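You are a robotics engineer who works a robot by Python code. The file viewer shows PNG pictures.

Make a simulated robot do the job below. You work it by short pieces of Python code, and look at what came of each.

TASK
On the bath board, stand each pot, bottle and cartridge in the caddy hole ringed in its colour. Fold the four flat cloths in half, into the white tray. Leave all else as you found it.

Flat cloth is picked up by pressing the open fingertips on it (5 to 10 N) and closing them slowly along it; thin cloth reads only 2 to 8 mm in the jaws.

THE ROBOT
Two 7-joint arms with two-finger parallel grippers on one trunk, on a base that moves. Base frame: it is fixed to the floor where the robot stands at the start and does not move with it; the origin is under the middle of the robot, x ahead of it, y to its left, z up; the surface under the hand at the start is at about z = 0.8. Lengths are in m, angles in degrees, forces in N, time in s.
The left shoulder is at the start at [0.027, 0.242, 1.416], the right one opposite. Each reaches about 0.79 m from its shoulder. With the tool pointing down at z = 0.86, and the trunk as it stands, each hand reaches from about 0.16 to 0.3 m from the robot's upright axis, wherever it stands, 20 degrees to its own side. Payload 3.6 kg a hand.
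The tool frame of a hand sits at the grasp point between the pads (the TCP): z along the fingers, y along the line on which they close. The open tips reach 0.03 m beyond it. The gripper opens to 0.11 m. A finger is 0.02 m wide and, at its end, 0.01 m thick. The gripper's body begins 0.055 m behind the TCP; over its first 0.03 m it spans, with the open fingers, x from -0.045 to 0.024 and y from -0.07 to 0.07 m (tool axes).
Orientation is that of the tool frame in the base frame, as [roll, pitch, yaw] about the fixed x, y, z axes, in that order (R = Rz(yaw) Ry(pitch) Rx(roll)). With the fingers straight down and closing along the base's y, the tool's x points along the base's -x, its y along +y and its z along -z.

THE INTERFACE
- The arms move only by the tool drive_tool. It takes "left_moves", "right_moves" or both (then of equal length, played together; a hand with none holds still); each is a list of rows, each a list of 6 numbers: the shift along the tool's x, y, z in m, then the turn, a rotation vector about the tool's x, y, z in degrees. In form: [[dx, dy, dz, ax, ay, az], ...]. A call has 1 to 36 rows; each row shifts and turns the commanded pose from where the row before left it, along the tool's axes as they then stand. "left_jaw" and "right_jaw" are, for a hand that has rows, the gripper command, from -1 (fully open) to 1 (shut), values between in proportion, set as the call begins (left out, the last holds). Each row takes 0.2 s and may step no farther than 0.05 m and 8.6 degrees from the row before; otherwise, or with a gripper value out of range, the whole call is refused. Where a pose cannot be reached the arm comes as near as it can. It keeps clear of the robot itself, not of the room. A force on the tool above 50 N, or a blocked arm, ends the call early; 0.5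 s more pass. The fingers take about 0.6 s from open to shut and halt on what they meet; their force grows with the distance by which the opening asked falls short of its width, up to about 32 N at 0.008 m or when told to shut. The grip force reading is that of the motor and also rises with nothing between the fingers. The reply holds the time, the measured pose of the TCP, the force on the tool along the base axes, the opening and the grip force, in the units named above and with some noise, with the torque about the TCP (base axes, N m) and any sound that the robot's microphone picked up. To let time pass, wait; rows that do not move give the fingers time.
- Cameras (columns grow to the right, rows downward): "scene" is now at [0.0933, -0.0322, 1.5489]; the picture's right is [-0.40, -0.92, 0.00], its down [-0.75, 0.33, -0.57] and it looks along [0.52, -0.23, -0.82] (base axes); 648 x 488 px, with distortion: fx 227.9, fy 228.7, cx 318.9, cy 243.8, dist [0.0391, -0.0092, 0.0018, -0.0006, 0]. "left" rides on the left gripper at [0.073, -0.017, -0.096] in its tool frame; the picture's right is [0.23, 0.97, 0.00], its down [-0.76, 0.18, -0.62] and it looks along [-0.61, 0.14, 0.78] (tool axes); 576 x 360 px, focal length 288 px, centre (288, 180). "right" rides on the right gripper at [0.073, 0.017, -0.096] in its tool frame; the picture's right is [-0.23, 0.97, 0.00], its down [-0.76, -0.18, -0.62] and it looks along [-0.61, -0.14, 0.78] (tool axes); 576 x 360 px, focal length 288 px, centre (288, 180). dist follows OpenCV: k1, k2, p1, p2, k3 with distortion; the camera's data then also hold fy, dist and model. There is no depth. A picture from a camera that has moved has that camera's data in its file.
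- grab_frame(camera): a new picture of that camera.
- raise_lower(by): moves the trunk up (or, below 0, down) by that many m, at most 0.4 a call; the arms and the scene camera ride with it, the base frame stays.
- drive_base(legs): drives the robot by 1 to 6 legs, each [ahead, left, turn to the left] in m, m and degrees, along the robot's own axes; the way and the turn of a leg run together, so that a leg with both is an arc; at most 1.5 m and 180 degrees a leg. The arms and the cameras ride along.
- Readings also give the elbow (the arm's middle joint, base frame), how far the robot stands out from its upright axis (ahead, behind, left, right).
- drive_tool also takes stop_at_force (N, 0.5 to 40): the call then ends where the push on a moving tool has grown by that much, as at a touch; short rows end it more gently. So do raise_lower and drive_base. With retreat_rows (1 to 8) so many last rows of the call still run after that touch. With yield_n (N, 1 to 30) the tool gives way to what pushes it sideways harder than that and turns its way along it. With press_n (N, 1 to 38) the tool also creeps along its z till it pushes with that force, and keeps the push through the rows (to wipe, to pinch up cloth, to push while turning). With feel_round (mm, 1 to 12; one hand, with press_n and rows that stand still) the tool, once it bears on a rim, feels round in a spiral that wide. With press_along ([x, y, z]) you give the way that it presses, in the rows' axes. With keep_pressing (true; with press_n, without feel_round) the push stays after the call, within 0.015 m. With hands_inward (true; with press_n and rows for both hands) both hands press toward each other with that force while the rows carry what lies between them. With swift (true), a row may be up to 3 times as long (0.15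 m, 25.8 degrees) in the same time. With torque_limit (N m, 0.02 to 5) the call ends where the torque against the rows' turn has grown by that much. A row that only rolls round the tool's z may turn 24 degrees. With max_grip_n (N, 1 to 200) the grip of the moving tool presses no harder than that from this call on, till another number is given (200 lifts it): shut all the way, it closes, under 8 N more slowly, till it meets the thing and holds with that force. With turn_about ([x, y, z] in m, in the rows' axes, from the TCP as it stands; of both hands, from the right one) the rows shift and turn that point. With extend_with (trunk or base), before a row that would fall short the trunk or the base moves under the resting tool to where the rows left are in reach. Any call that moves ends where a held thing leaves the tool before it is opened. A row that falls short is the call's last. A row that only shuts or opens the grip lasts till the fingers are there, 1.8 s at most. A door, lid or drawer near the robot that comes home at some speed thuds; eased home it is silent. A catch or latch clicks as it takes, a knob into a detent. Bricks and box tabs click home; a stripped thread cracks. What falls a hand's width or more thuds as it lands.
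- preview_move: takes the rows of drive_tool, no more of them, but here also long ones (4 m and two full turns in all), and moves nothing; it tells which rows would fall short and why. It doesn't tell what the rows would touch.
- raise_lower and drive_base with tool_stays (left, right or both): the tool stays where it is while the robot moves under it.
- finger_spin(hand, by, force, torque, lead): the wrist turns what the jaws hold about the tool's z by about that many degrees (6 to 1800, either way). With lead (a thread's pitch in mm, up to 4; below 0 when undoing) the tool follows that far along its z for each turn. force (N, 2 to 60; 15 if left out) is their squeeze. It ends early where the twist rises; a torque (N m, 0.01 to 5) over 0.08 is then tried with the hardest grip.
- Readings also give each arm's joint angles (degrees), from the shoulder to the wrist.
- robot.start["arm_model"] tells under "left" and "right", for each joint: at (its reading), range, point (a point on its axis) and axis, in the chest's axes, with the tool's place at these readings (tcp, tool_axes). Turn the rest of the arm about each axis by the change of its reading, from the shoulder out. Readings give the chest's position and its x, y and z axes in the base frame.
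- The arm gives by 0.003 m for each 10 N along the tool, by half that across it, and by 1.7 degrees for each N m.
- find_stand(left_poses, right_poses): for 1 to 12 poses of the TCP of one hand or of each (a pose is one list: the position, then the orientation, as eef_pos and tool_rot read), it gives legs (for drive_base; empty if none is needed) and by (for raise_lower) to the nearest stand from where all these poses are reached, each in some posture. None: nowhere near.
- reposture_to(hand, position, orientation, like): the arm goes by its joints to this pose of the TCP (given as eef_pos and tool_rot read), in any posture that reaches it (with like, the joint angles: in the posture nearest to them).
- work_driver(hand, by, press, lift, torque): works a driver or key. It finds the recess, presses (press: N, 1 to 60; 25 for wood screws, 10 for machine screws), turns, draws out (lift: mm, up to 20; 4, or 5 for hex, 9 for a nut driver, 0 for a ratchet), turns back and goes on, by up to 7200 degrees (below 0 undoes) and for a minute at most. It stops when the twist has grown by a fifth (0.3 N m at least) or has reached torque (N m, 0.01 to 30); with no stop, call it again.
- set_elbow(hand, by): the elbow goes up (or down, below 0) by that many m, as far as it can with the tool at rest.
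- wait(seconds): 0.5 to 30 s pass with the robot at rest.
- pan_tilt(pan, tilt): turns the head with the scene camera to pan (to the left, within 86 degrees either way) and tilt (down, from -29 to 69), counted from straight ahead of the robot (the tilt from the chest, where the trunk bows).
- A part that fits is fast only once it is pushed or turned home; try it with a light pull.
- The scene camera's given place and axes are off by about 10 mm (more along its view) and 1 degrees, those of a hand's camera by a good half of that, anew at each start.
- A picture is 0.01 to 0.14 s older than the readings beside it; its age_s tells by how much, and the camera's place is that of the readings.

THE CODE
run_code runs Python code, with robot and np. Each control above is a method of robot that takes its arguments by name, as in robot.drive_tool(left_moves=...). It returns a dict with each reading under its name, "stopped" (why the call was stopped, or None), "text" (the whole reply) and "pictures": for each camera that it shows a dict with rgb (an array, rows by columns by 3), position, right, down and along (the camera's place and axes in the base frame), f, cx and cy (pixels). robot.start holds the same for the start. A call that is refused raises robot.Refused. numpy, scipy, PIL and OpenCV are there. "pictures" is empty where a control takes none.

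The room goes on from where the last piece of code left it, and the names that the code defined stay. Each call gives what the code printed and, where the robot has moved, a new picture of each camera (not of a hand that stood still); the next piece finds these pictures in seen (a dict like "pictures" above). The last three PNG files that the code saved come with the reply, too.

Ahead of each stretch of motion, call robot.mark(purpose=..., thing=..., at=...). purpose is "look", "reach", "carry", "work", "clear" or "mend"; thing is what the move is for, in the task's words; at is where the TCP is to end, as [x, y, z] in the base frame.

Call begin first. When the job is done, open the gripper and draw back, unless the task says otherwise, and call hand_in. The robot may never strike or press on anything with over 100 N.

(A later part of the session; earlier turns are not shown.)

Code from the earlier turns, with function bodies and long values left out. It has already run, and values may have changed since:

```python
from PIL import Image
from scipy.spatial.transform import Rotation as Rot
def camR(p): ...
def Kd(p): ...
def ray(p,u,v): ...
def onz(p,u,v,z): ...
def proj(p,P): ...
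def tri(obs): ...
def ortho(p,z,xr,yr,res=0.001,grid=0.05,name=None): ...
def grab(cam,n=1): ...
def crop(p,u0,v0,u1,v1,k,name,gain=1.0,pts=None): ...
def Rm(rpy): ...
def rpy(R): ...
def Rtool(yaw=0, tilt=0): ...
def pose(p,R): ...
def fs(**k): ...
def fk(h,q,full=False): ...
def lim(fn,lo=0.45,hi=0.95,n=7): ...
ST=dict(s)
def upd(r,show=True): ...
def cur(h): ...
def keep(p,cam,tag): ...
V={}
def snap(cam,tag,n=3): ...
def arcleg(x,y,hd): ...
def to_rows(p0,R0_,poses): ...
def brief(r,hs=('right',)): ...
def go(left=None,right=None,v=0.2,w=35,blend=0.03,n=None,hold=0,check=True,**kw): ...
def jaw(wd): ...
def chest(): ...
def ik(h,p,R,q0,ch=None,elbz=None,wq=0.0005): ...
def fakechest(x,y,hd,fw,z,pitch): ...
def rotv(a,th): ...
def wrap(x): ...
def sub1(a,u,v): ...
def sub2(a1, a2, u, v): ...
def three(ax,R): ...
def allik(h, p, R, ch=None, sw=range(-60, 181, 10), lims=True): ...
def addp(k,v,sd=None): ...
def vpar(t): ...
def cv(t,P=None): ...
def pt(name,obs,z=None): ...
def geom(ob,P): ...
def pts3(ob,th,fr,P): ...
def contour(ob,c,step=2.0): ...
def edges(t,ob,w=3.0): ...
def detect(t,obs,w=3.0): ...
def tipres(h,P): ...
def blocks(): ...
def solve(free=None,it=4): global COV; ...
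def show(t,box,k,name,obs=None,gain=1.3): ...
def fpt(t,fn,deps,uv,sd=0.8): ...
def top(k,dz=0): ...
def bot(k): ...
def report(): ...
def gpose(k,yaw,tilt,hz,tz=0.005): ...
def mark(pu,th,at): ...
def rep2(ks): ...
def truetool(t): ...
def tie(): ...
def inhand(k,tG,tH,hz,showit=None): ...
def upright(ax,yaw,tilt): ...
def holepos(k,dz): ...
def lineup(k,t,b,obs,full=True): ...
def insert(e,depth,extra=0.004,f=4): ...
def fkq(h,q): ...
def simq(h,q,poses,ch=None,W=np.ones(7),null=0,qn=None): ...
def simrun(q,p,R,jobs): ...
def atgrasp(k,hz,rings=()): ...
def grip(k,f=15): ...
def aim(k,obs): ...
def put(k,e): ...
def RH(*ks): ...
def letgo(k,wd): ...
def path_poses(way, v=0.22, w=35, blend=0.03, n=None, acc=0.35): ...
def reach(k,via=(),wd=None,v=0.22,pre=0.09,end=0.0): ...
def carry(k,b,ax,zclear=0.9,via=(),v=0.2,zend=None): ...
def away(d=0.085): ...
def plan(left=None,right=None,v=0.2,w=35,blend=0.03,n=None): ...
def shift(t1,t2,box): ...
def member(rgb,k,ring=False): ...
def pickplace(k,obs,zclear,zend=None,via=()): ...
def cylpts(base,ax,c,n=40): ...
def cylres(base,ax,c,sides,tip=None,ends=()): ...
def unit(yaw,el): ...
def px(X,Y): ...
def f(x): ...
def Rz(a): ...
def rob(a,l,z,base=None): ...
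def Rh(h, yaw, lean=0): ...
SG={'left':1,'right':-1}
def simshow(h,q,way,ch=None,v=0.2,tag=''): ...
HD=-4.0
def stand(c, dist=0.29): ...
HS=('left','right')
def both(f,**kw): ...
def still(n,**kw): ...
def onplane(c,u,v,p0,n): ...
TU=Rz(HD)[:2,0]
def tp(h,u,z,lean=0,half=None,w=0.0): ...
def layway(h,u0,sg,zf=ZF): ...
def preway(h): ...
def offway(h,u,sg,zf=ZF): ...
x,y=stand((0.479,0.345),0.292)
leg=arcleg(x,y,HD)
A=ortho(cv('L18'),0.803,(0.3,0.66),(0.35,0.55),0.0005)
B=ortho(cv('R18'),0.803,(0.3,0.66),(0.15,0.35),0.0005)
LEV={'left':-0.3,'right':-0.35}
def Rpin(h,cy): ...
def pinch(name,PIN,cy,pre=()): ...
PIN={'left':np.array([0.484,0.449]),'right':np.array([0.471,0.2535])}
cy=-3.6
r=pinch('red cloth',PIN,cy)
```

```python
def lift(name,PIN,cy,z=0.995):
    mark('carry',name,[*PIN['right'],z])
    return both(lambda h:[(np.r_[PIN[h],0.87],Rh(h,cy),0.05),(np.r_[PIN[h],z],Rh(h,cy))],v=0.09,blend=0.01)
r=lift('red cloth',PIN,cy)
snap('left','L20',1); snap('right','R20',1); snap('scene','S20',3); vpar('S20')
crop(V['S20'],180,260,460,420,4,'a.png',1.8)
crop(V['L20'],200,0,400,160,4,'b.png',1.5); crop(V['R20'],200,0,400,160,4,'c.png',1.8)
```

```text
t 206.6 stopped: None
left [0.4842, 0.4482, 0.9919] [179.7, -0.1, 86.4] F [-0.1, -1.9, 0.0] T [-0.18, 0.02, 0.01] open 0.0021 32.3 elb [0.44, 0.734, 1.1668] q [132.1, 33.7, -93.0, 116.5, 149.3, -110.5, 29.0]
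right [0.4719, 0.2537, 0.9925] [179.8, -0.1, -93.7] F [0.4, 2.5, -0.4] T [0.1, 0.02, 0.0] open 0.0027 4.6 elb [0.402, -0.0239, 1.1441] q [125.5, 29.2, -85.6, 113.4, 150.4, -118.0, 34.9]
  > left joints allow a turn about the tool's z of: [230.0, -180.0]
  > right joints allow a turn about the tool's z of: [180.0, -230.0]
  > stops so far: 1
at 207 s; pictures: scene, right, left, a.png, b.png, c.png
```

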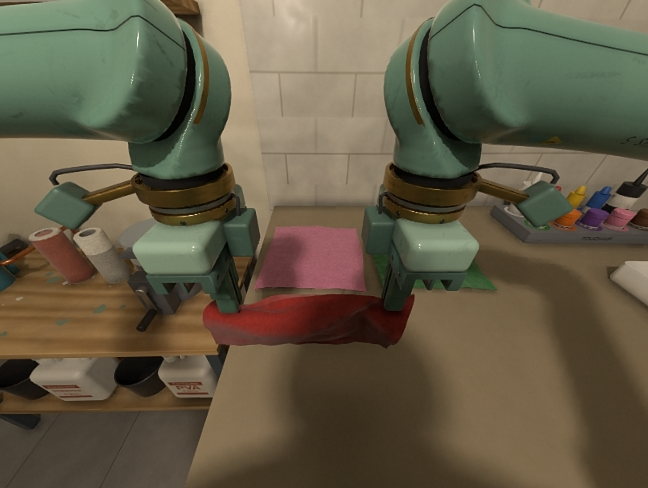

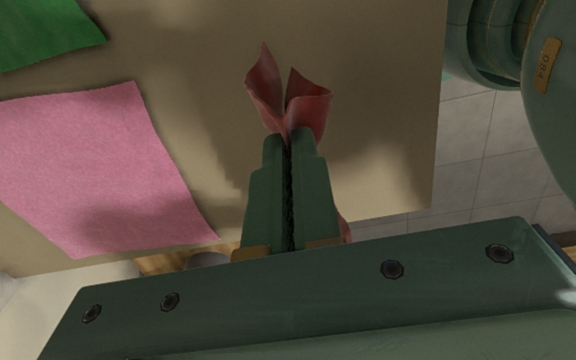

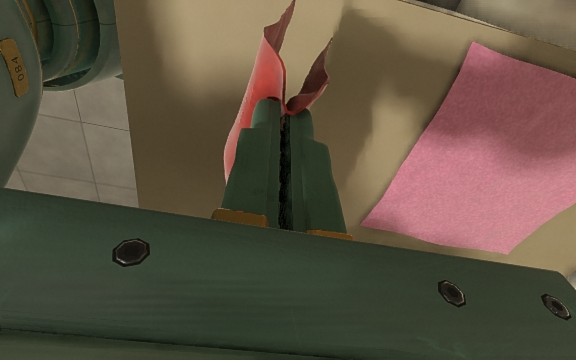

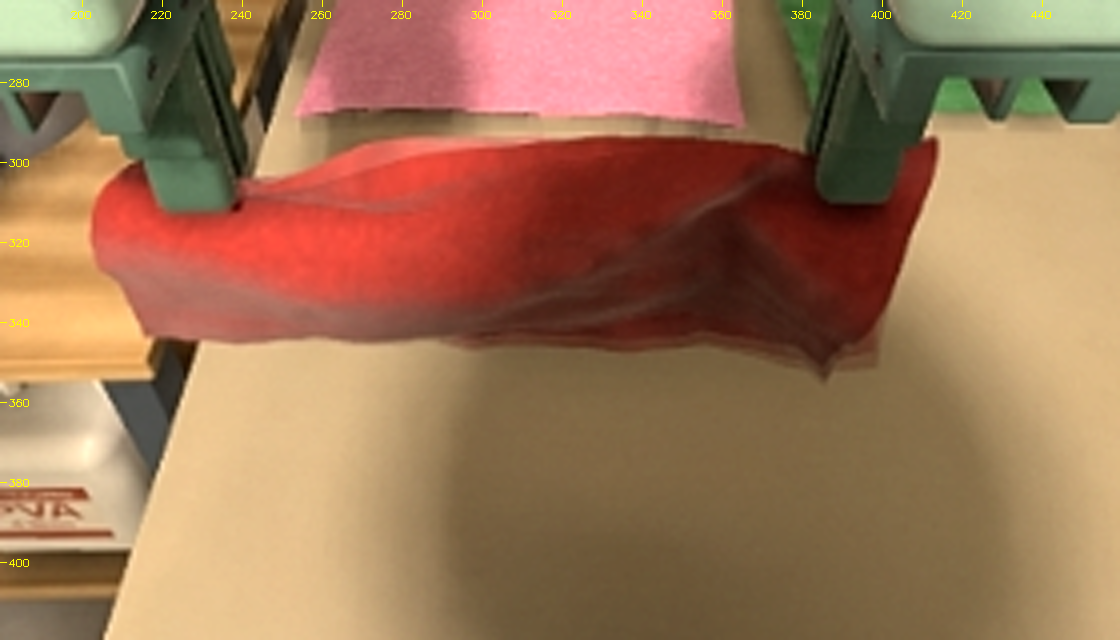

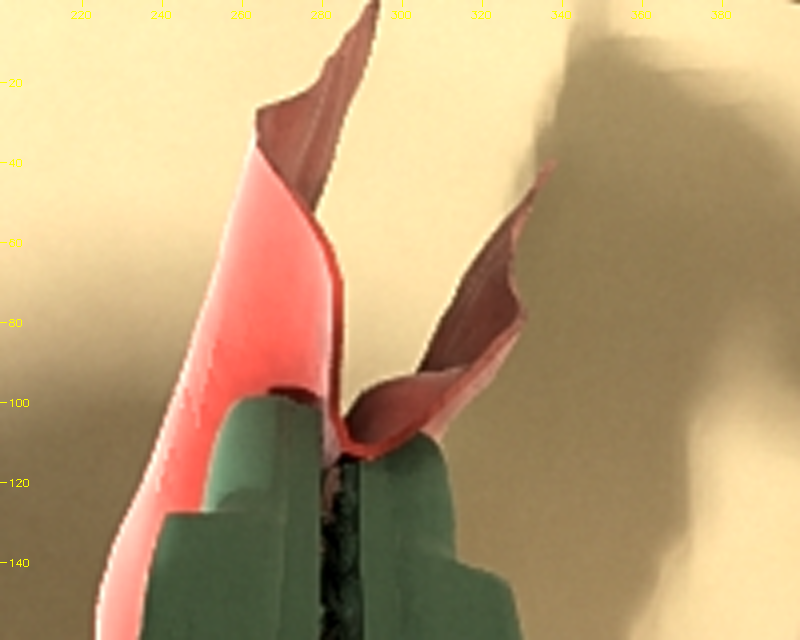

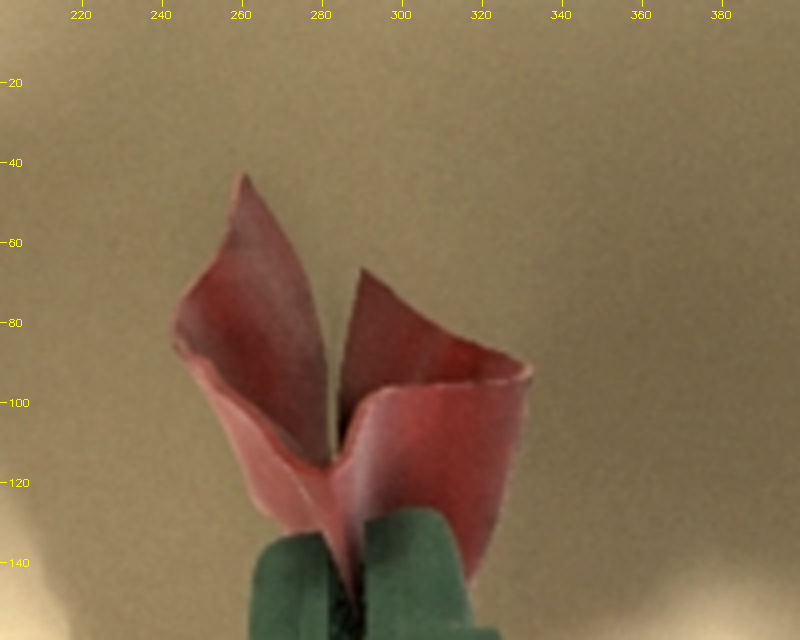

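```python
vpar('L20');vpar('R20')
for a in((386,354),(399,351)):
  for b in((260.5,43),(290,66)): print(a,b,tri([(cv('S20'),*a),(cv('R20'),*b)]))
for b in((293,0),(338,39)): print(b,tri([(cv('S20'),216,343),(cv('L20'),*b)]))
for z in(0.85,0.865,0.88): print(z,onz(cv('L20'),338,39,z))
print('blue',tri([(cv('S14'),398.5,355),(cv('R14'),288,45)]),tri([(cv('S14'),233,346.5),(cv('L14'),293,10)]) ) if (vpar('R14') or vpar('L14') or 1) else 0
```

```text
(386, 354) (260.5, 43) (array([0.4858, 0.2291, 0.815 ]), [array([-1.7, -2. ]), array([ 2.4, -3.7])])
(386, 354) (290, 66) (array([0.4641, 0.2435, 0.858 ]), [array([-1.7, -2. ]), array([ 2.5, -3.6])])
(399, 351) (260.5, 43) (array([0.4774, 0.2205, 0.8472]), [array([-3.9, -4.8]), array([ 6.4, -8.8])])
(399, 351) (290, 66) (array([0.4589, 0.2342, 0.8821]), [array([-3.9, -4.7]), array([ 6.6, -8.6])])
(293, 0) (array([0.4845, 0.4893, 0.8716]), [array([-1.7,  1.4]), array([2.3, 4.2])])
(338, 39) (array([0.5038, 0.4825, 0.8679]), [array([ 7.4, -9.9]), array([-16. , -18.2])])
0.85 [0.521  0.4703 0.85  ]
0.865 [0.5179 0.4731 0.865 ]
0.88 [0.5148 0.4758 0.88  ]
blue (array([ 0.4439, -0.0458,  0.8553]), [array([-0.4, -0.5]), array([ 0.6, -1. ])]) (array([0.4767, 0.2042, 0.8438]), [array([-0.8,  0.7]), array([1.1, 1.9])])
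at 207 s; pictures: none, as the robot has not moved
```

```python
TRAY=(-0.021,-0.385)
leg=arcleg(*TRAY,HD); print(leg)
mark('carry','red cloth',[0.41,-0.51,0.992])
r=upd(robot.drive_base(legs=[leg]),False); brief(r,HS); print(r['robot x, y, heading'])
snap('scene','S21',3); vpar('S21')
crop(V['S21'],180,240,520,450,3,'a.png',1.5)
```

```text
[-0.0038272103416428943, -0.7594744452842067, 0.5]
t 211.6 stopped: None
left [0.4243, -0.3126, 0.9912] [179.8, -0.1, 87.0] F [0.2, -2.1, 0.2] T [-0.16, 0.04, 0.01] open 0.0021 32.0 elb [0.377, -0.0259, 1.1671] q [132.1, 33.7, -93.0, 116.5, 149.2, -110.4, 29.0]
right [0.4134, -0.5074, 0.9919] [179.9, -0.1, -93.1] F [0.2, 2.3, -0.5] T [0.11, 0.01, 0.0] open 0.0027 4.4 elb [0.3468, -0.7849, 1.144] q [125.4, 29.2, -85.6, 113.4, 150.2, -118.0, 34.9]
  > stops so far: 1
[-0.0235, -0.3909, -3.7]
at 212 s; pictures: scene, right, left, a.png
```

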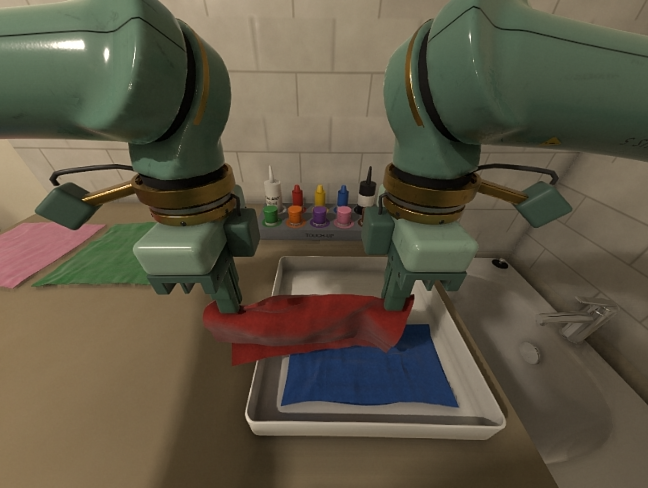

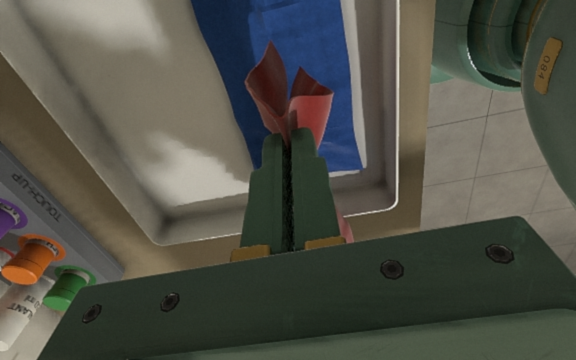

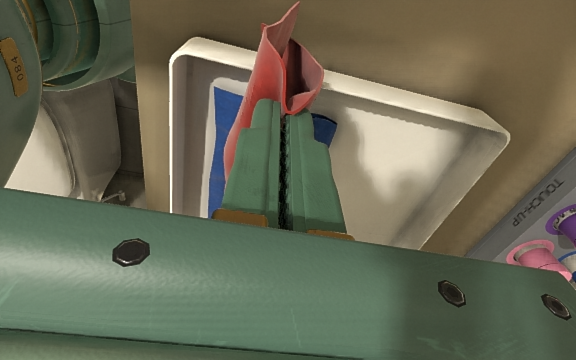

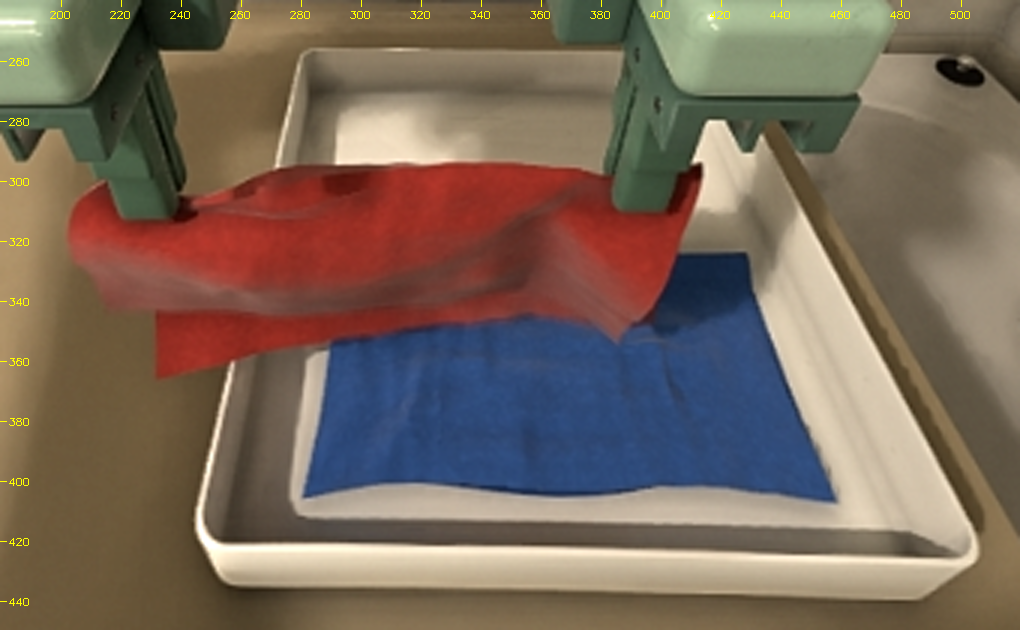

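```python
HALF=np.linalg.norm(cur('left')[0]-cur('right')[0])/2-0.0005; print(HALF)
LAY=[(0.0,0.112,0),(0.022,0.098,3),(0.05,0.078,9),(0.08,0.055,16),(0.108,0.033,23),(0.13,0.018,27)]
u0=-0.135; zf=0.81
def preway(h): 
    p,R=cur(h); return [(p+[-0.005,-0.015,0.012],R),tp(h,u0+0.025,0.974),tp(h,u0-0.002,0.95)+(0.05,0.06)]
for h in HS: simshow(h,ST[h+'_joint angles'],[cur(h)]+preway(h)+layway(h,u0,1,zf),v=0.1)
mark('carry','red cloth',tp('right',u0+0.13,zf+0.018,-27)[0])
r=both(lambda h:preway(h)+layway(h,u0,1,zf),v=0.1,w=25,blend=0.012)
snap('left','L22',1); snap('right','R22',1); snap('scene','S22',3); vpar('S22')
ortho(cv('S22'),0.815,(0.28,0.68),(-0.7,-0.28),0.0005,name='a.png')
```

```text
0.09705298560269694
left  margin 5.0 j 5 q4min 69.0 q2 9.0 32.0 elb low [ 0.43 -0.16  1.06] end [ 109.    9. -100.   69.  159. -119.    9.] [ 0.43 -0.16  1.06]
right  margin 7.0 j 5 q4min 83.0 q2 31.0 47.0 elb low [ 0.36 -0.79  1.04] end [ 106.   31.  -93.   83.  157. -129.   10.] [ 0.36 -0.79  1.04]
t 217.7 stopped: None
left [0.4986, -0.397, 0.8553] [-153.4, 0.2, 85.9] F [-0.5, -0.5, 0.3] T [-0.11, -0.1, 0.05] open 0.0022 32.0 elb [0.4309, -0.158, 1.0612] q [109.9, 9.0, -99.7, 69.7, 158.8, -117.9, 9.2]
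right [0.4854, -0.5907, 0.8551] [153.0, 0.2, -94.1] F [0.2, 0.8, 0.2] T [0.12, 0.0, 0.0] open 0.0027 4.6 elb [0.359, -0.7931, 1.0449] q [106.4, 30.7, -93.7, 83.1, 157.5, -128.0, 9.8]
  > left joints allow a turn about the tool's z of: [220.0, -170.0]
  > right joints allow a turn about the tool's z of: [180.0, -200.0]
  > stops so far: 1
at 218 s; pictures: scene, right, left, a.png
```

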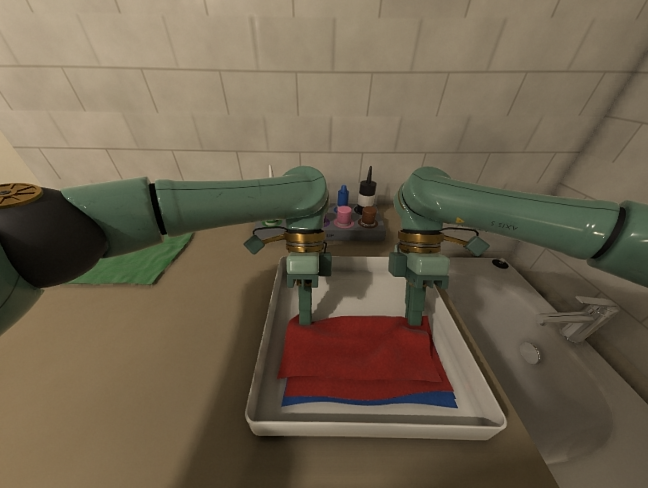

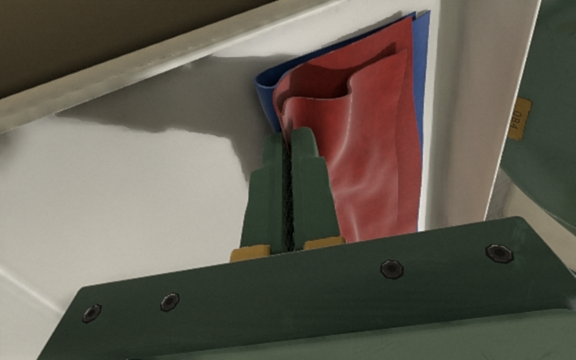

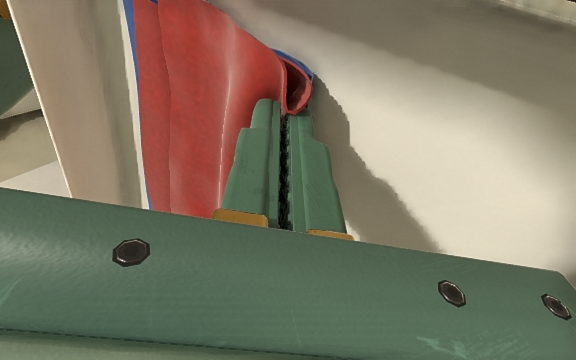

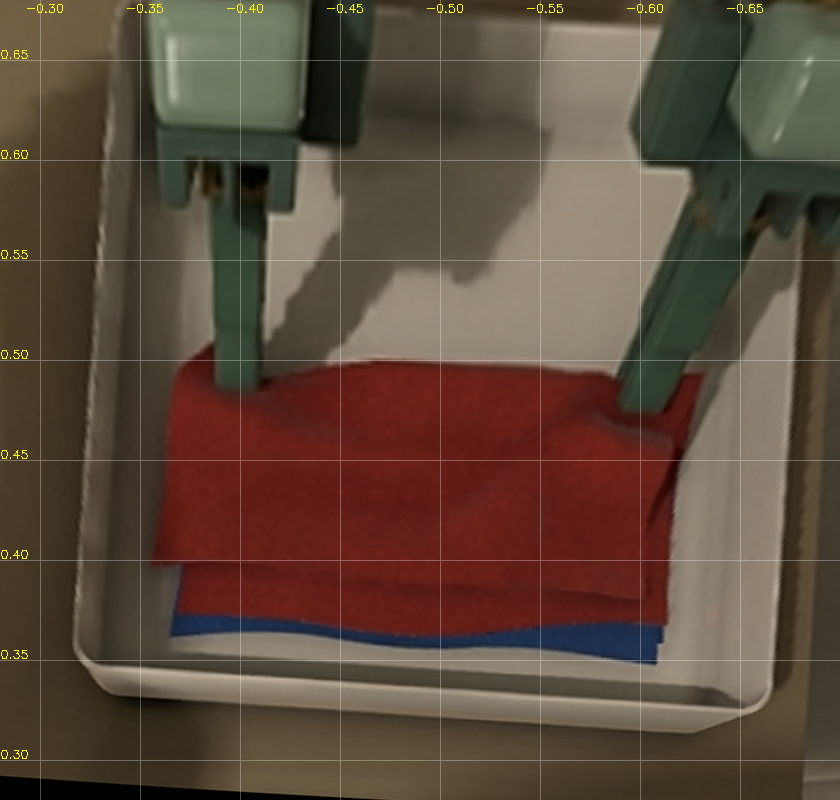

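```python
bk={'left':0.021,'right':0.016}
mark('work','red cloth',cur('right')[0]-np.r_[TU*bk['right'],0])
r=both(lambda h:[(cur(h)[0]-np.r_[TU*bk[h],0.001],cur(h)[1])],v=0.03)
snap('left','L23',1); snap('right','R23',1); snap('scene','S23',3); vpar('S23')
ortho(cv('S23'),0.815,(0.28,0.68),(-0.7,-0.28),0.0005,name='a.png')
```

```text
t 218.8 stopped: None
left [0.478, -0.396, 0.8544] [-153.0, 0.3, 86.1] F [0.1, -1.0, 0.6] T [-0.13, -0.04, 0.06] open 0.0022 31.7 elb [0.4309, -0.1458, 1.061] q [109.9, 11.2, -99.5, 76.3, 157.5, -115.0, 11.6]
right [0.4699, -0.5895, 0.8538] [153.1, 0.1, -94.1] F [0.5, 1.3, 0.2] T [0.13, 0.03, -0.01] open 0.0027 4.9 elb [0.353, -0.8031, 1.044] q [106.2, 32.8, -93.6, 88.1, 156.5, -126.0, 11.4]
  > left joints allow a turn about the tool's z of: [220.0, -170.0]
  > right joints allow a turn about the tool's z of: [180.0, -200.0]
  > stops so far: 1
at 219 s; pictures: scene, right, left, a.png
```

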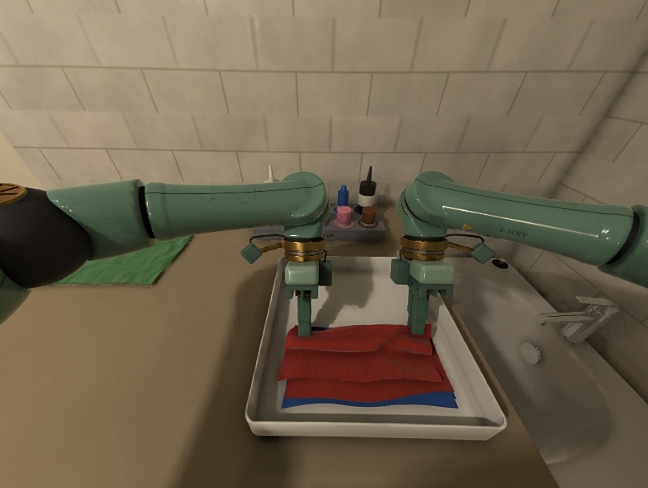

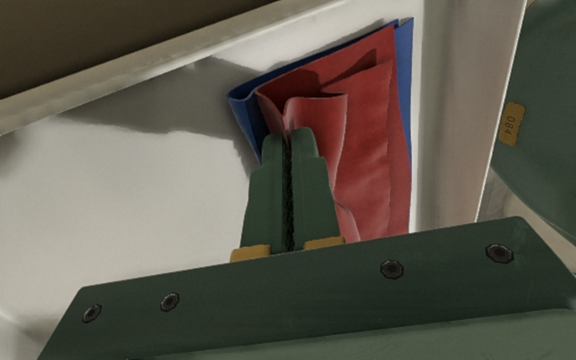

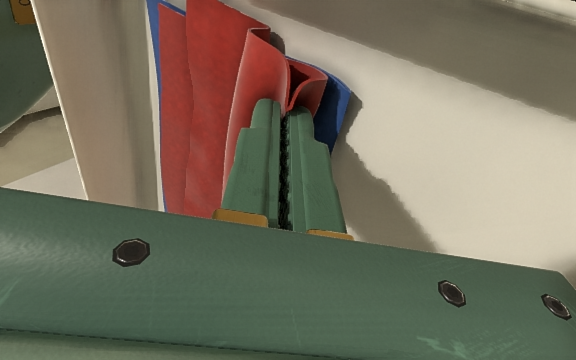

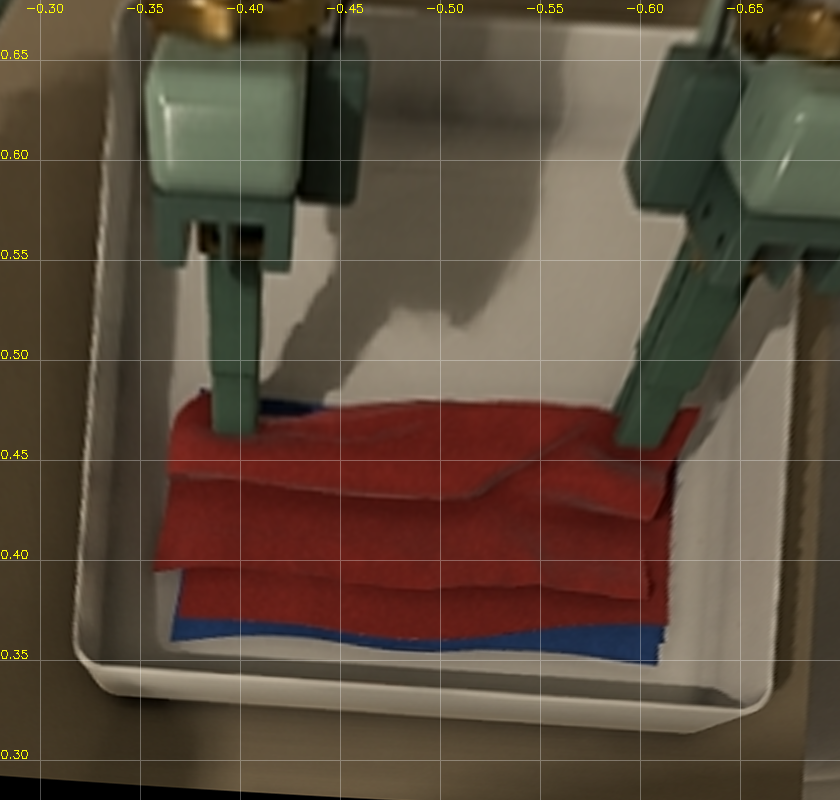

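```python
def back(h): return [tp(h,-0.035,0.85,-18),tp(h,-0.08,0.892,-7),tp(h,-0.115,0.912,0),tp(h,-0.134,0.912,0)]
mark('mend','red cloth',tp('right',-0.134,0.912,0)[0])
r=both(back,v=0.06,w=25,blend=0.012)
snap('left','L24',1); snap('right','R24',1); snap('scene','S24',3); vpar('S24')
crop(V['S24'],220,300,500,460,4,'a.png',1.7); crop(V['L24'],160,0,400,160,4,'b.png',1.3); crop(V['R24'],200,0,440,160,4,'c.png',1.5)
```

```text
t 222.0 stopped: None
left [0.3564, -0.3882, 0.9417] [-179.9, 0.1, 86.1] F [0.0, -2.0, 0.4] T [-0.17, 0.07, 0.0] open 0.0021 31.8 elb [0.4039, -0.1041, 1.166] q [129.7, 18.7, -94.4, 122.2, 139.8, -97.4, 40.7]
right [0.3426, -0.5821, 0.9432] [179.8, 0.1, -94.1] F [0.4, 2.6, -0.4] T [0.09, 0.03, 0.0] open 0.0027 4.8 elb [0.2921, -0.8659, 1.1129] q [122.4, 48.0, -87.0, 136.7, 145.0, -112.8, 36.5]
  > left joints allow a turn about the tool's z of: [260.0, -180.0]
  > right joints allow a turn about the tool's z of: [170.0, -240.0]
  > stops so far: 1
at 223 s; pictures: scene, right, left, a.png, b.png, c.png
```

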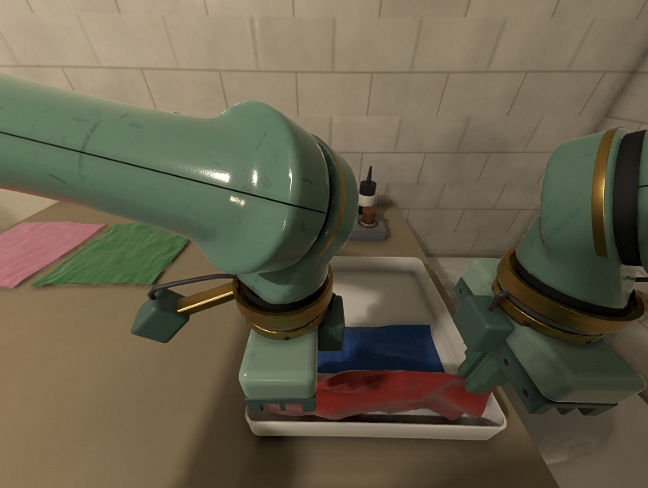

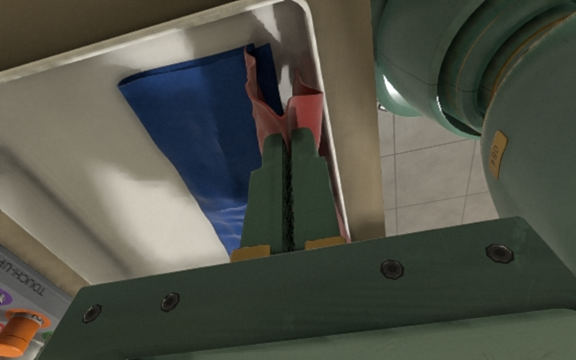

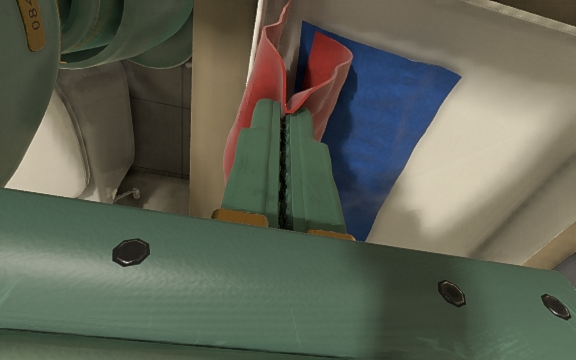

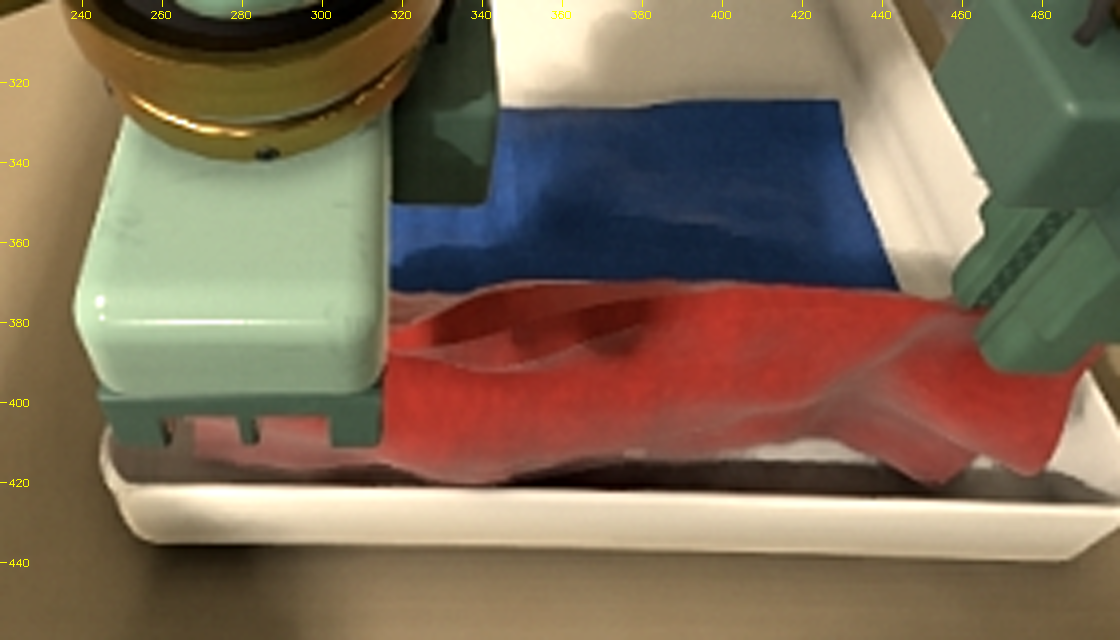

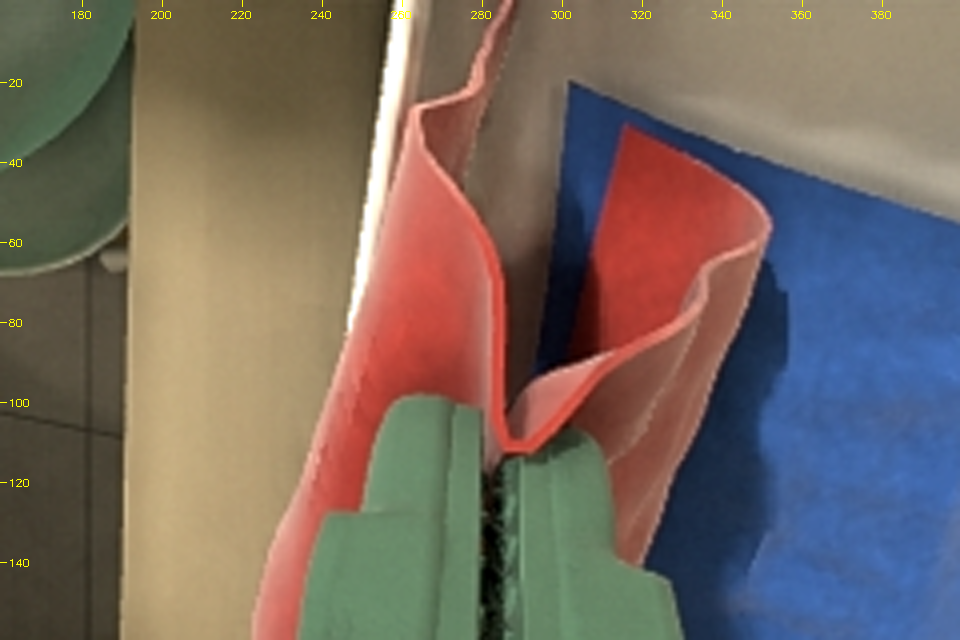

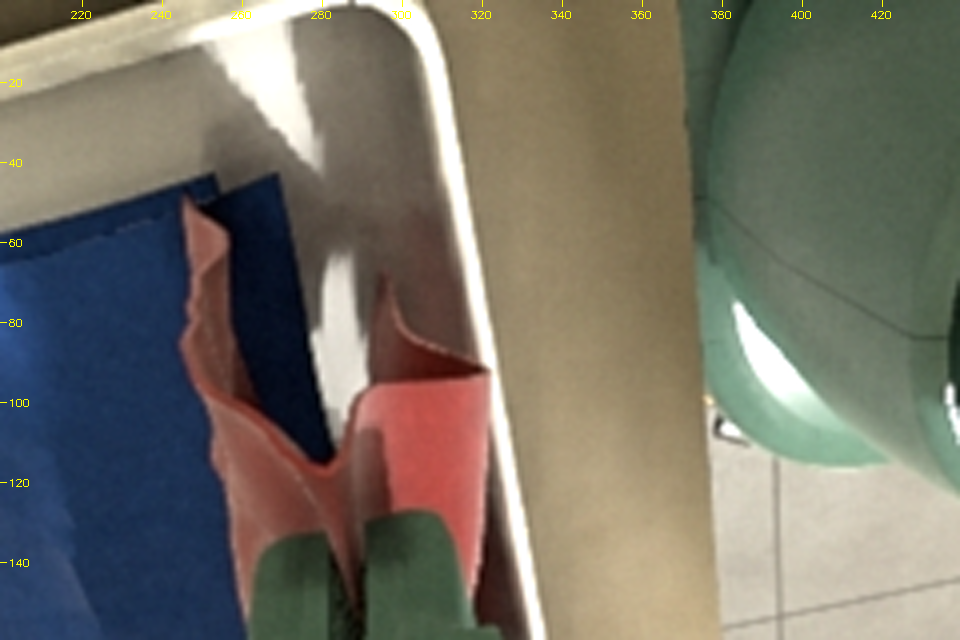

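```python
def again(h): return [tp(h,-0.128,0.897,-1),tp(h,-0.105,0.88,-6),tp(h,-0.076,0.857,-15),tp(h,-0.05,0.837,-23),tp(h,-0.036,0.828,-27)]
mark('mend','red cloth',again('right')[-1][0])
r=both(again,v=0.055,w=25,blend=0.01)
snap('left','L25',1); snap('right','R25',1); snap('scene','S25',3); vpar('S25')
ortho(cv('S25'),0.815,(0.28,0.68),(-0.7,-0.28),0.0005,name='a.png')
```

```text
t 226.0 stopped: None
left [0.4677, -0.3963, 0.8546] [-153.4, -0.3, 85.9] F [-0.4, -0.5, 0.7] T [-0.13, -0.1, 0.06] open 0.0022 32.0 elb [0.4298, -0.144, 1.066] q [110.5, 11.6, -100.4, 79.1, 156.8, -113.2, 12.4]
right [0.4547, -0.5892, 0.8545] [153.1, -0.2, -93.9] F [-0.2, 1.4, 0.3] T [0.06, -0.02, 0.02] open 0.0027 5.0 elb [0.3481, -0.8099, 1.0459] q [106.2, 34.3, -94.0, 92.2, 155.8, -124.6, 12.8]
  > left joints allow a turn about the tool's z of: [220.0, -170.0]
  > right joints allow a turn about the tool's z of: [190.0, -210.0]
  > stops so far: 1
at 226 s; pictures: scene, right, left, a.png
```

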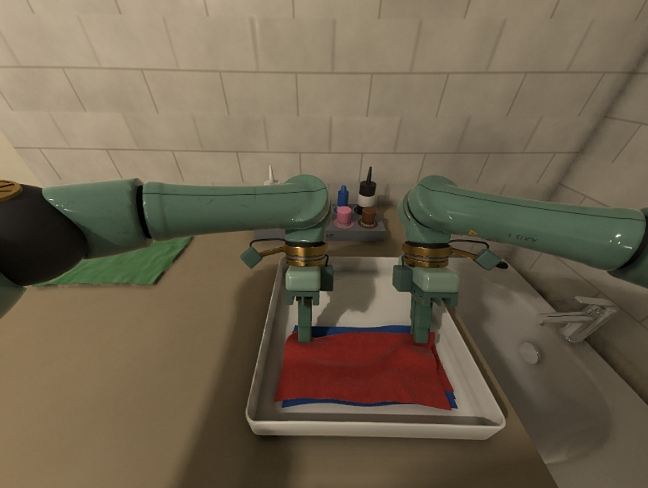

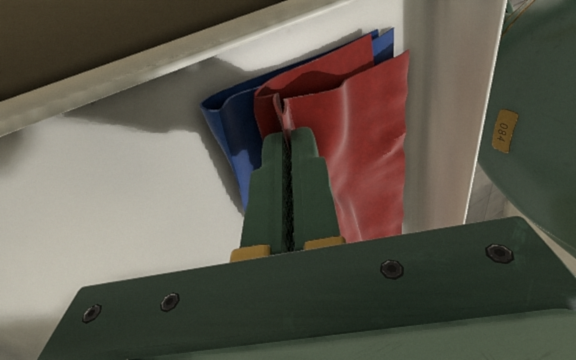

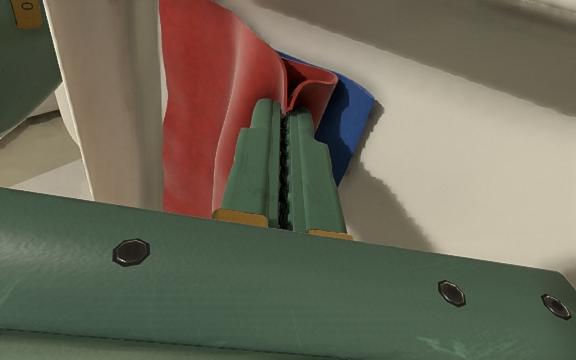

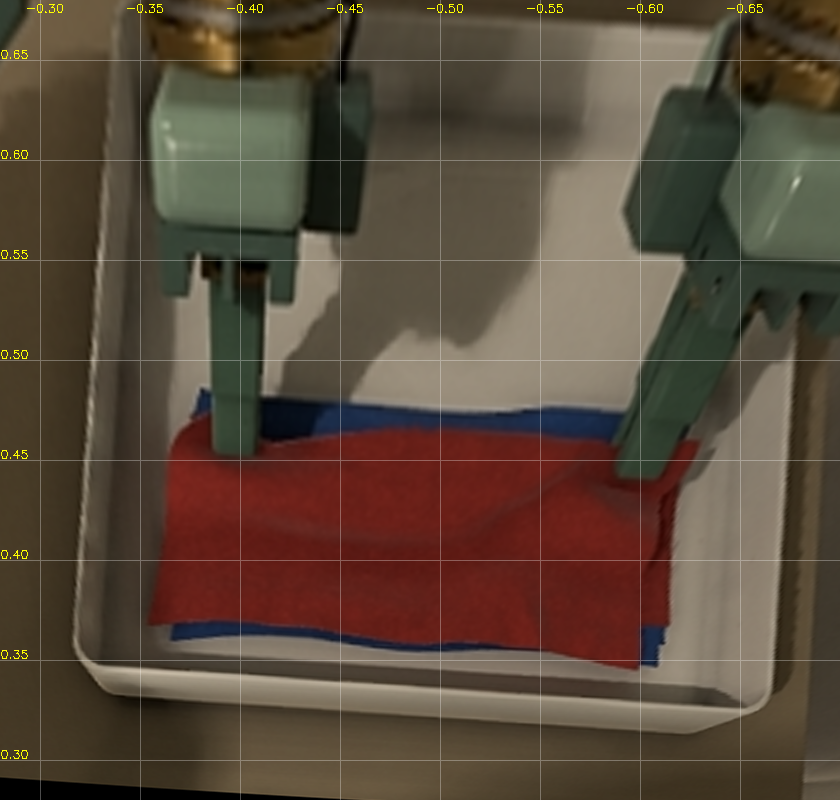

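```python
fw={'left':0.011,'right':0.023}
mark('mend','red cloth',cur('right')[0]+np.r_[TU*fw['right'],0])
r=both(lambda h:[(cur(h)[0]+np.r_[TU*fw[h],-0.001],cur(h)[1])],v=0.03)
snap('scene','S26',3); vpar('S26'); snap('left','L26',1); snap('right','R26',1)
ortho(cv('S26'),0.815,(0.28,0.68),(-0.7,-0.28),0.0005,name='a.png')
```

```text
t 227.3 stopped: None
left [0.4788, -0.3966, 0.8538] [-153.4, -0.2, 86.0] F [0.0, -1.6, 0.4] T [-0.13, -0.05, 0.05] open 0.0022 32.2 elb [0.43, -0.1489, 1.064] q [110.1, 10.7, -100.4, 75.8, 157.4, -114.6, 11.1]
right [0.4779, -0.5912, 0.8531] [153.1, -0.1, -93.8] F [-0.2, 2.2, 0.1] T [0.11, -0.01, -0.01] open 0.0027 5.1 elb [0.3561, -0.797, 1.0458] q [106.1, 31.6, -94.1, 85.4, 156.5, -126.8, 10.0]
  > left joints allow a turn about the tool's z of: [220.0, -170.0]
  > right joints allow a turn about the tool's z of: [180.0, -200.0]
  > stops so far: 1
at 227 s; pictures: scene, right, left, a.png
```

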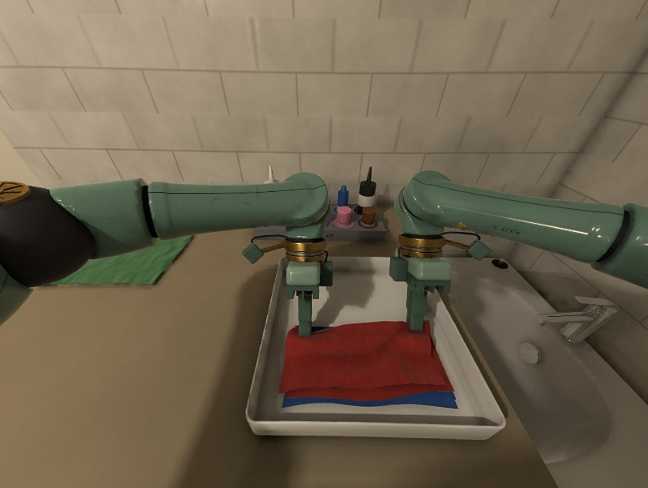

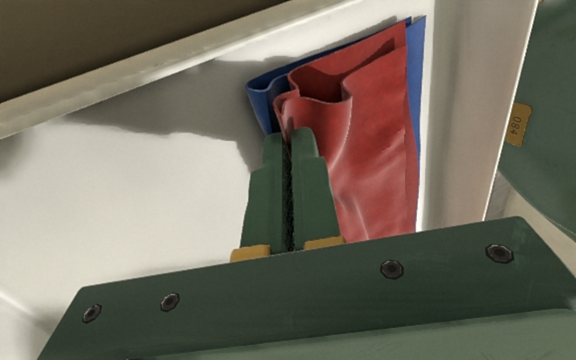

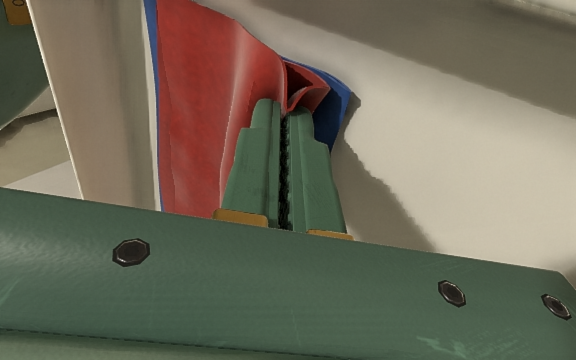

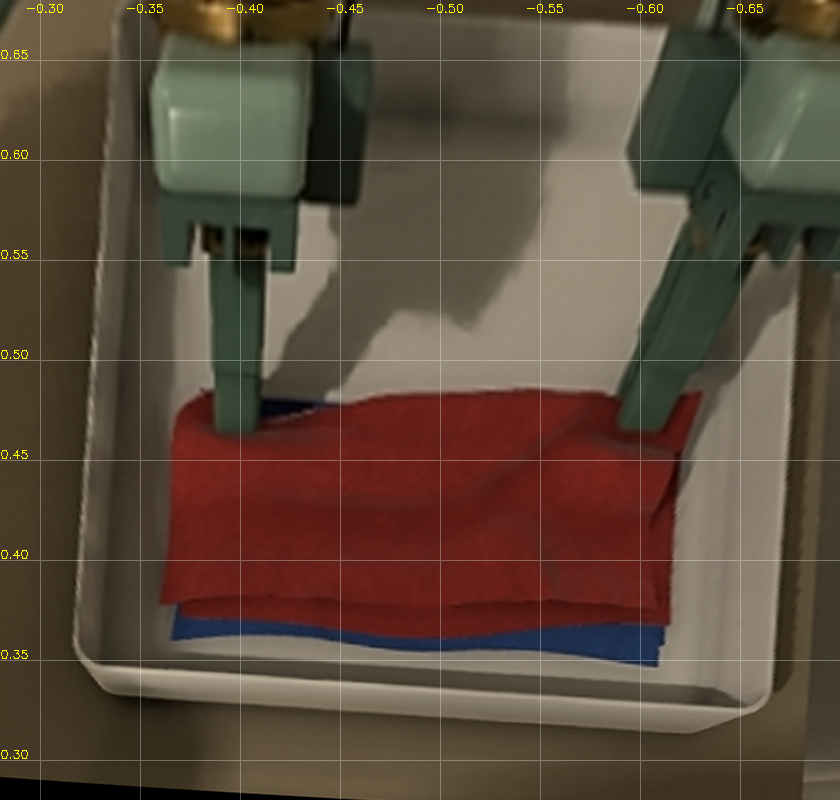

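```python
hd=ST['robot x, y, heading'][2]
mark('clear','red cloth',rob(0.52,-0.098,0.93))
r=still(1,left_jaw=jaw(0.022),right_jaw=jaw(0.022))
def offway(h,u,sg,zf,end): return [tp(h,u+sg*0.02,zf+0.036,-sg*22)+(0.06,),tp(h,u+sg*0.025,zf+0.075,-sg*8),end]
r=both(lambda h:offway(h,-0.018,1,0.812,(rob(0.55,0.098*SG[h],0.93),Rh(h,hd))),v=0.13,w=35,blend=0.015)
snap('scene','S27',4); vpar('S27'); snap('left','L27',1); snap('right','R27',1)
ortho(cv('S27'),0.815,(0.28,0.68),(-0.7,-0.28),0.0005,name='a.png')
vpar('R24'); c=cv('R24'); b=V['R24']['base']; o=np.array([b[0],b[1],0]); Rb=Rz(b[2])
for uv in((575,25),(520,70),(490,125),(478,170),(485,215),(440,125),(400,105),(375,70),(372,30)):
    print(uv,[ (Rb.T@(onplane(c,*uv,o+Rb@[0,yy,0],Rb[:,1])-o)).round(3) for yy in(-0.04,0)])
```

```text
t 227.8 stopped: None
left [0.4795, -0.3966, 0.8541] [-153.3, -0.2, 86.0] F [0.2, 0.5, 0.3] T [-0.07, 0.02, 0.03] open 0.0222 0.0 elb [0.4311, -0.1489, 1.064] q [110.2, 10.6, -100.3, 75.5, 157.5, -114.8, 11.1]
right [0.4776, -0.5914, 0.8535] [153.1, -0.1, -93.9] F [-0.1, -0.2, 0.2] T [0.07, -0.03, 0.02] open 0.0217 0.1 elb [0.3549, -0.798, 1.0459] q [106.1, 31.7, -94.1, 85.5, 156.5, -126.8, 10.1]
  > left joints allow a turn about the tool's z of: [220.0, -170.0]
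  > right joints allow a turn about the tool's z of: [180.0, -200.0]
  > stops so far: 1
t 230.1 stopped: None
left [0.5317, -0.3286, 0.9297] [-179.9, 0.0, 86.0] F [0.3, 0.5, 0.1] T [-0.07, 0.04, -0.01] open 0.0222 0.1 elb [0.41, -0.0659, 1.1161] q [120.1, 26.1, -95.5, 93.7, 137.1, -109.1, 12.0]
right [0.5195, -0.5226, 0.9301] [180.0, 0.0, -93.6] F [0.0, -0.3, -0.1] T [0.05, -0.02, 0.0] open 0.0217 0.1 elb [0.3679, -0.7681, 1.088] q [113.8, 25.6, -86.9, 93.2, 136.3, -117.8, 17.5]
  > left joints allow a turn about the tool's z of: [220.0, -200.0]
  > right joints allow a turn about the tool's z of: [200.0, -220.0]
  > stops so far: 1
(575, 25) [array([-0.067, -0.04 ,  0.535]), array([-0.15 ,  0.   ,  0.437])]
(520, 70) [array([ 0.077, -0.04 ,  0.641]), array([0.022, 0.   , 0.564])]
(490, 125) [array([ 0.174, -0.04 ,  0.754]), array([ 0.138, -0.   ,  0.698])]
(478, 170) [array([ 0.221, -0.04 ,  0.822]), array([0.194, 0.   , 0.779])]
(485, 215) [array([ 0.243, -0.04 ,  0.876]), array([ 0.22 , -0.   ,  0.844])]
(440, 125) [array([ 0.219, -0.04 ,  0.732]), array([0.192, 0.   , 0.672])]
(400, 105) [array([ 0.244, -0.04 ,  0.661]), array([ 0.221, -0.   ,  0.587])]
(375, 70) [array([ 0.242, -0.04 ,  0.512]), array([0.219, 0.   , 0.409])]
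(372, 30) [array([ 0.185, -0.04 ,  0.252]), array([ 0.151, -0.   ,  0.099])]
at 230 s; pictures: scene, right, left, a.png
```

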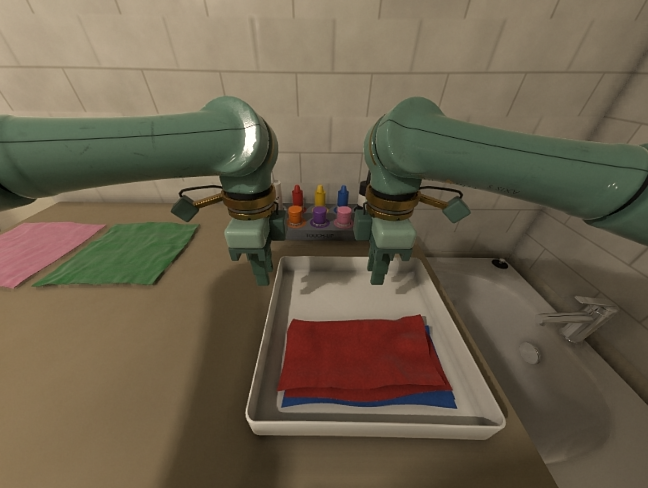

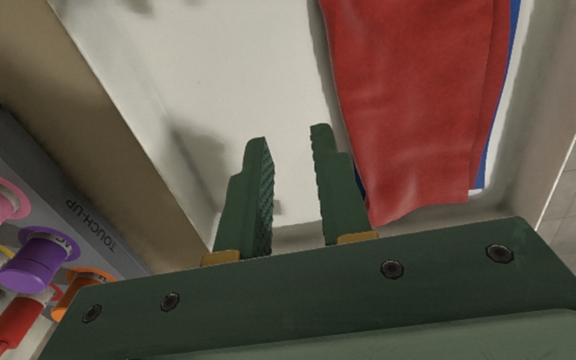

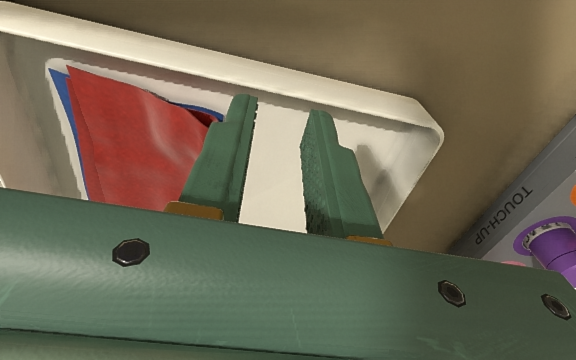

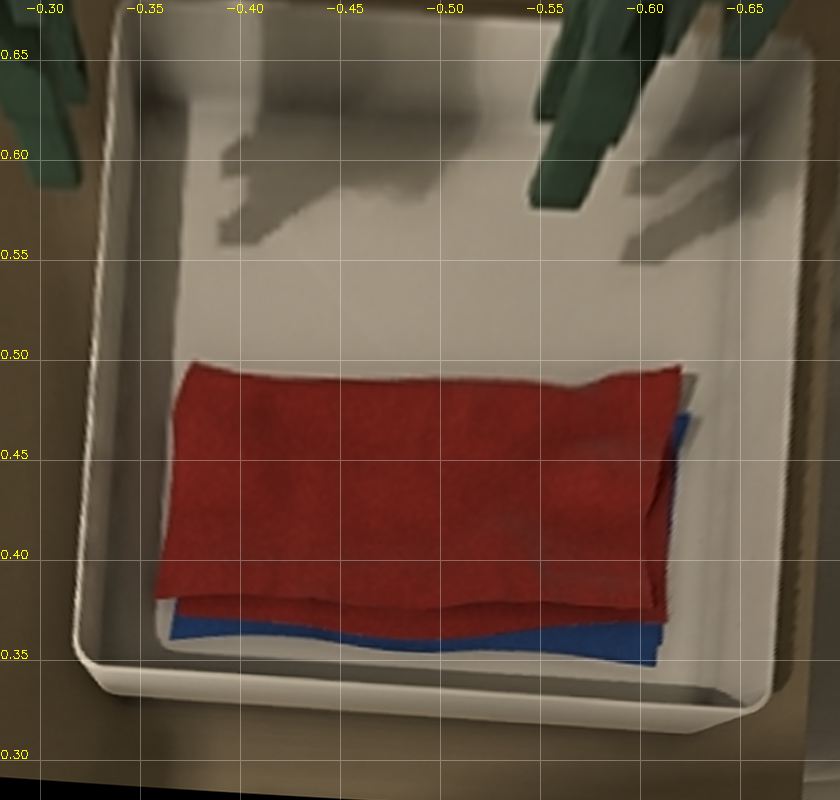

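```python
x,y=stand((0.747,0.057),0.288); leg=arcleg(x,y,HD); print(x,y,leg)
mark('reach','green cloth',[0.56,-0.03,0.93])
r=upd(robot.drive_base(legs=[leg]),False); print(r['stopped'],r['robot x, y, heading'])
snap('scene','S28',4); vpar('S28')
r=upd(robot.raise_lower(by=-0.085,tool_stays='both'),False); brief(r,HS); print(r['chest position'],r['chest axes'],r['robot x, y, heading'],r['trunk travel left (down, up)'])
snap('left','L29',2); snap('right','R29',2); vpar('L29'); vpar('R29')
ortho(cv('S28'),0.803,(0.58,0.93),(-0.12,0.23),0.0005,name='a.png')
```

```text
0.018559359560144484 0.1079908448307899 [0.008500187520980688, 0.5000907340467232, -0.2999999999999998]
None [0.0234, 0.1053, -4.1]
t 235.3 stopped: None
left [0.5757, 0.1655, 0.9299] [-179.9, 0.0, 86.0] F [0.3, 0.7, 0.1] T [-0.11, 0.04, -0.01] open 0.0222 0.0 elb [0.4721, 0.434, 1.084] q [138.0, 27.4, -93.3, 97.3, 151.9, -117.0, 19.5]
right [0.5621, -0.0297, 0.9293] [180.0, 0.0, -93.7] F [0.0, 0.1, -0.3] T [-0.01, -0.01, 0.0] open 0.0217 0.0 elb [0.431, -0.2819, 1.0611] q [132.4, 27.0, -86.2, 97.2, 152.0, -124.3, 25.5]
  > stops so far: 1
[0.1653, 0.095, 0.9723] [[0.9149, -0.0644, -0.3985], [0.0702, 0.9975, 0.0], [0.3975, -0.028, 0.9172]] [0.0233, 0.1054, -4.1] [-0.085, 0.678]
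at 235 s; pictures: scene, right, left, a.png
```

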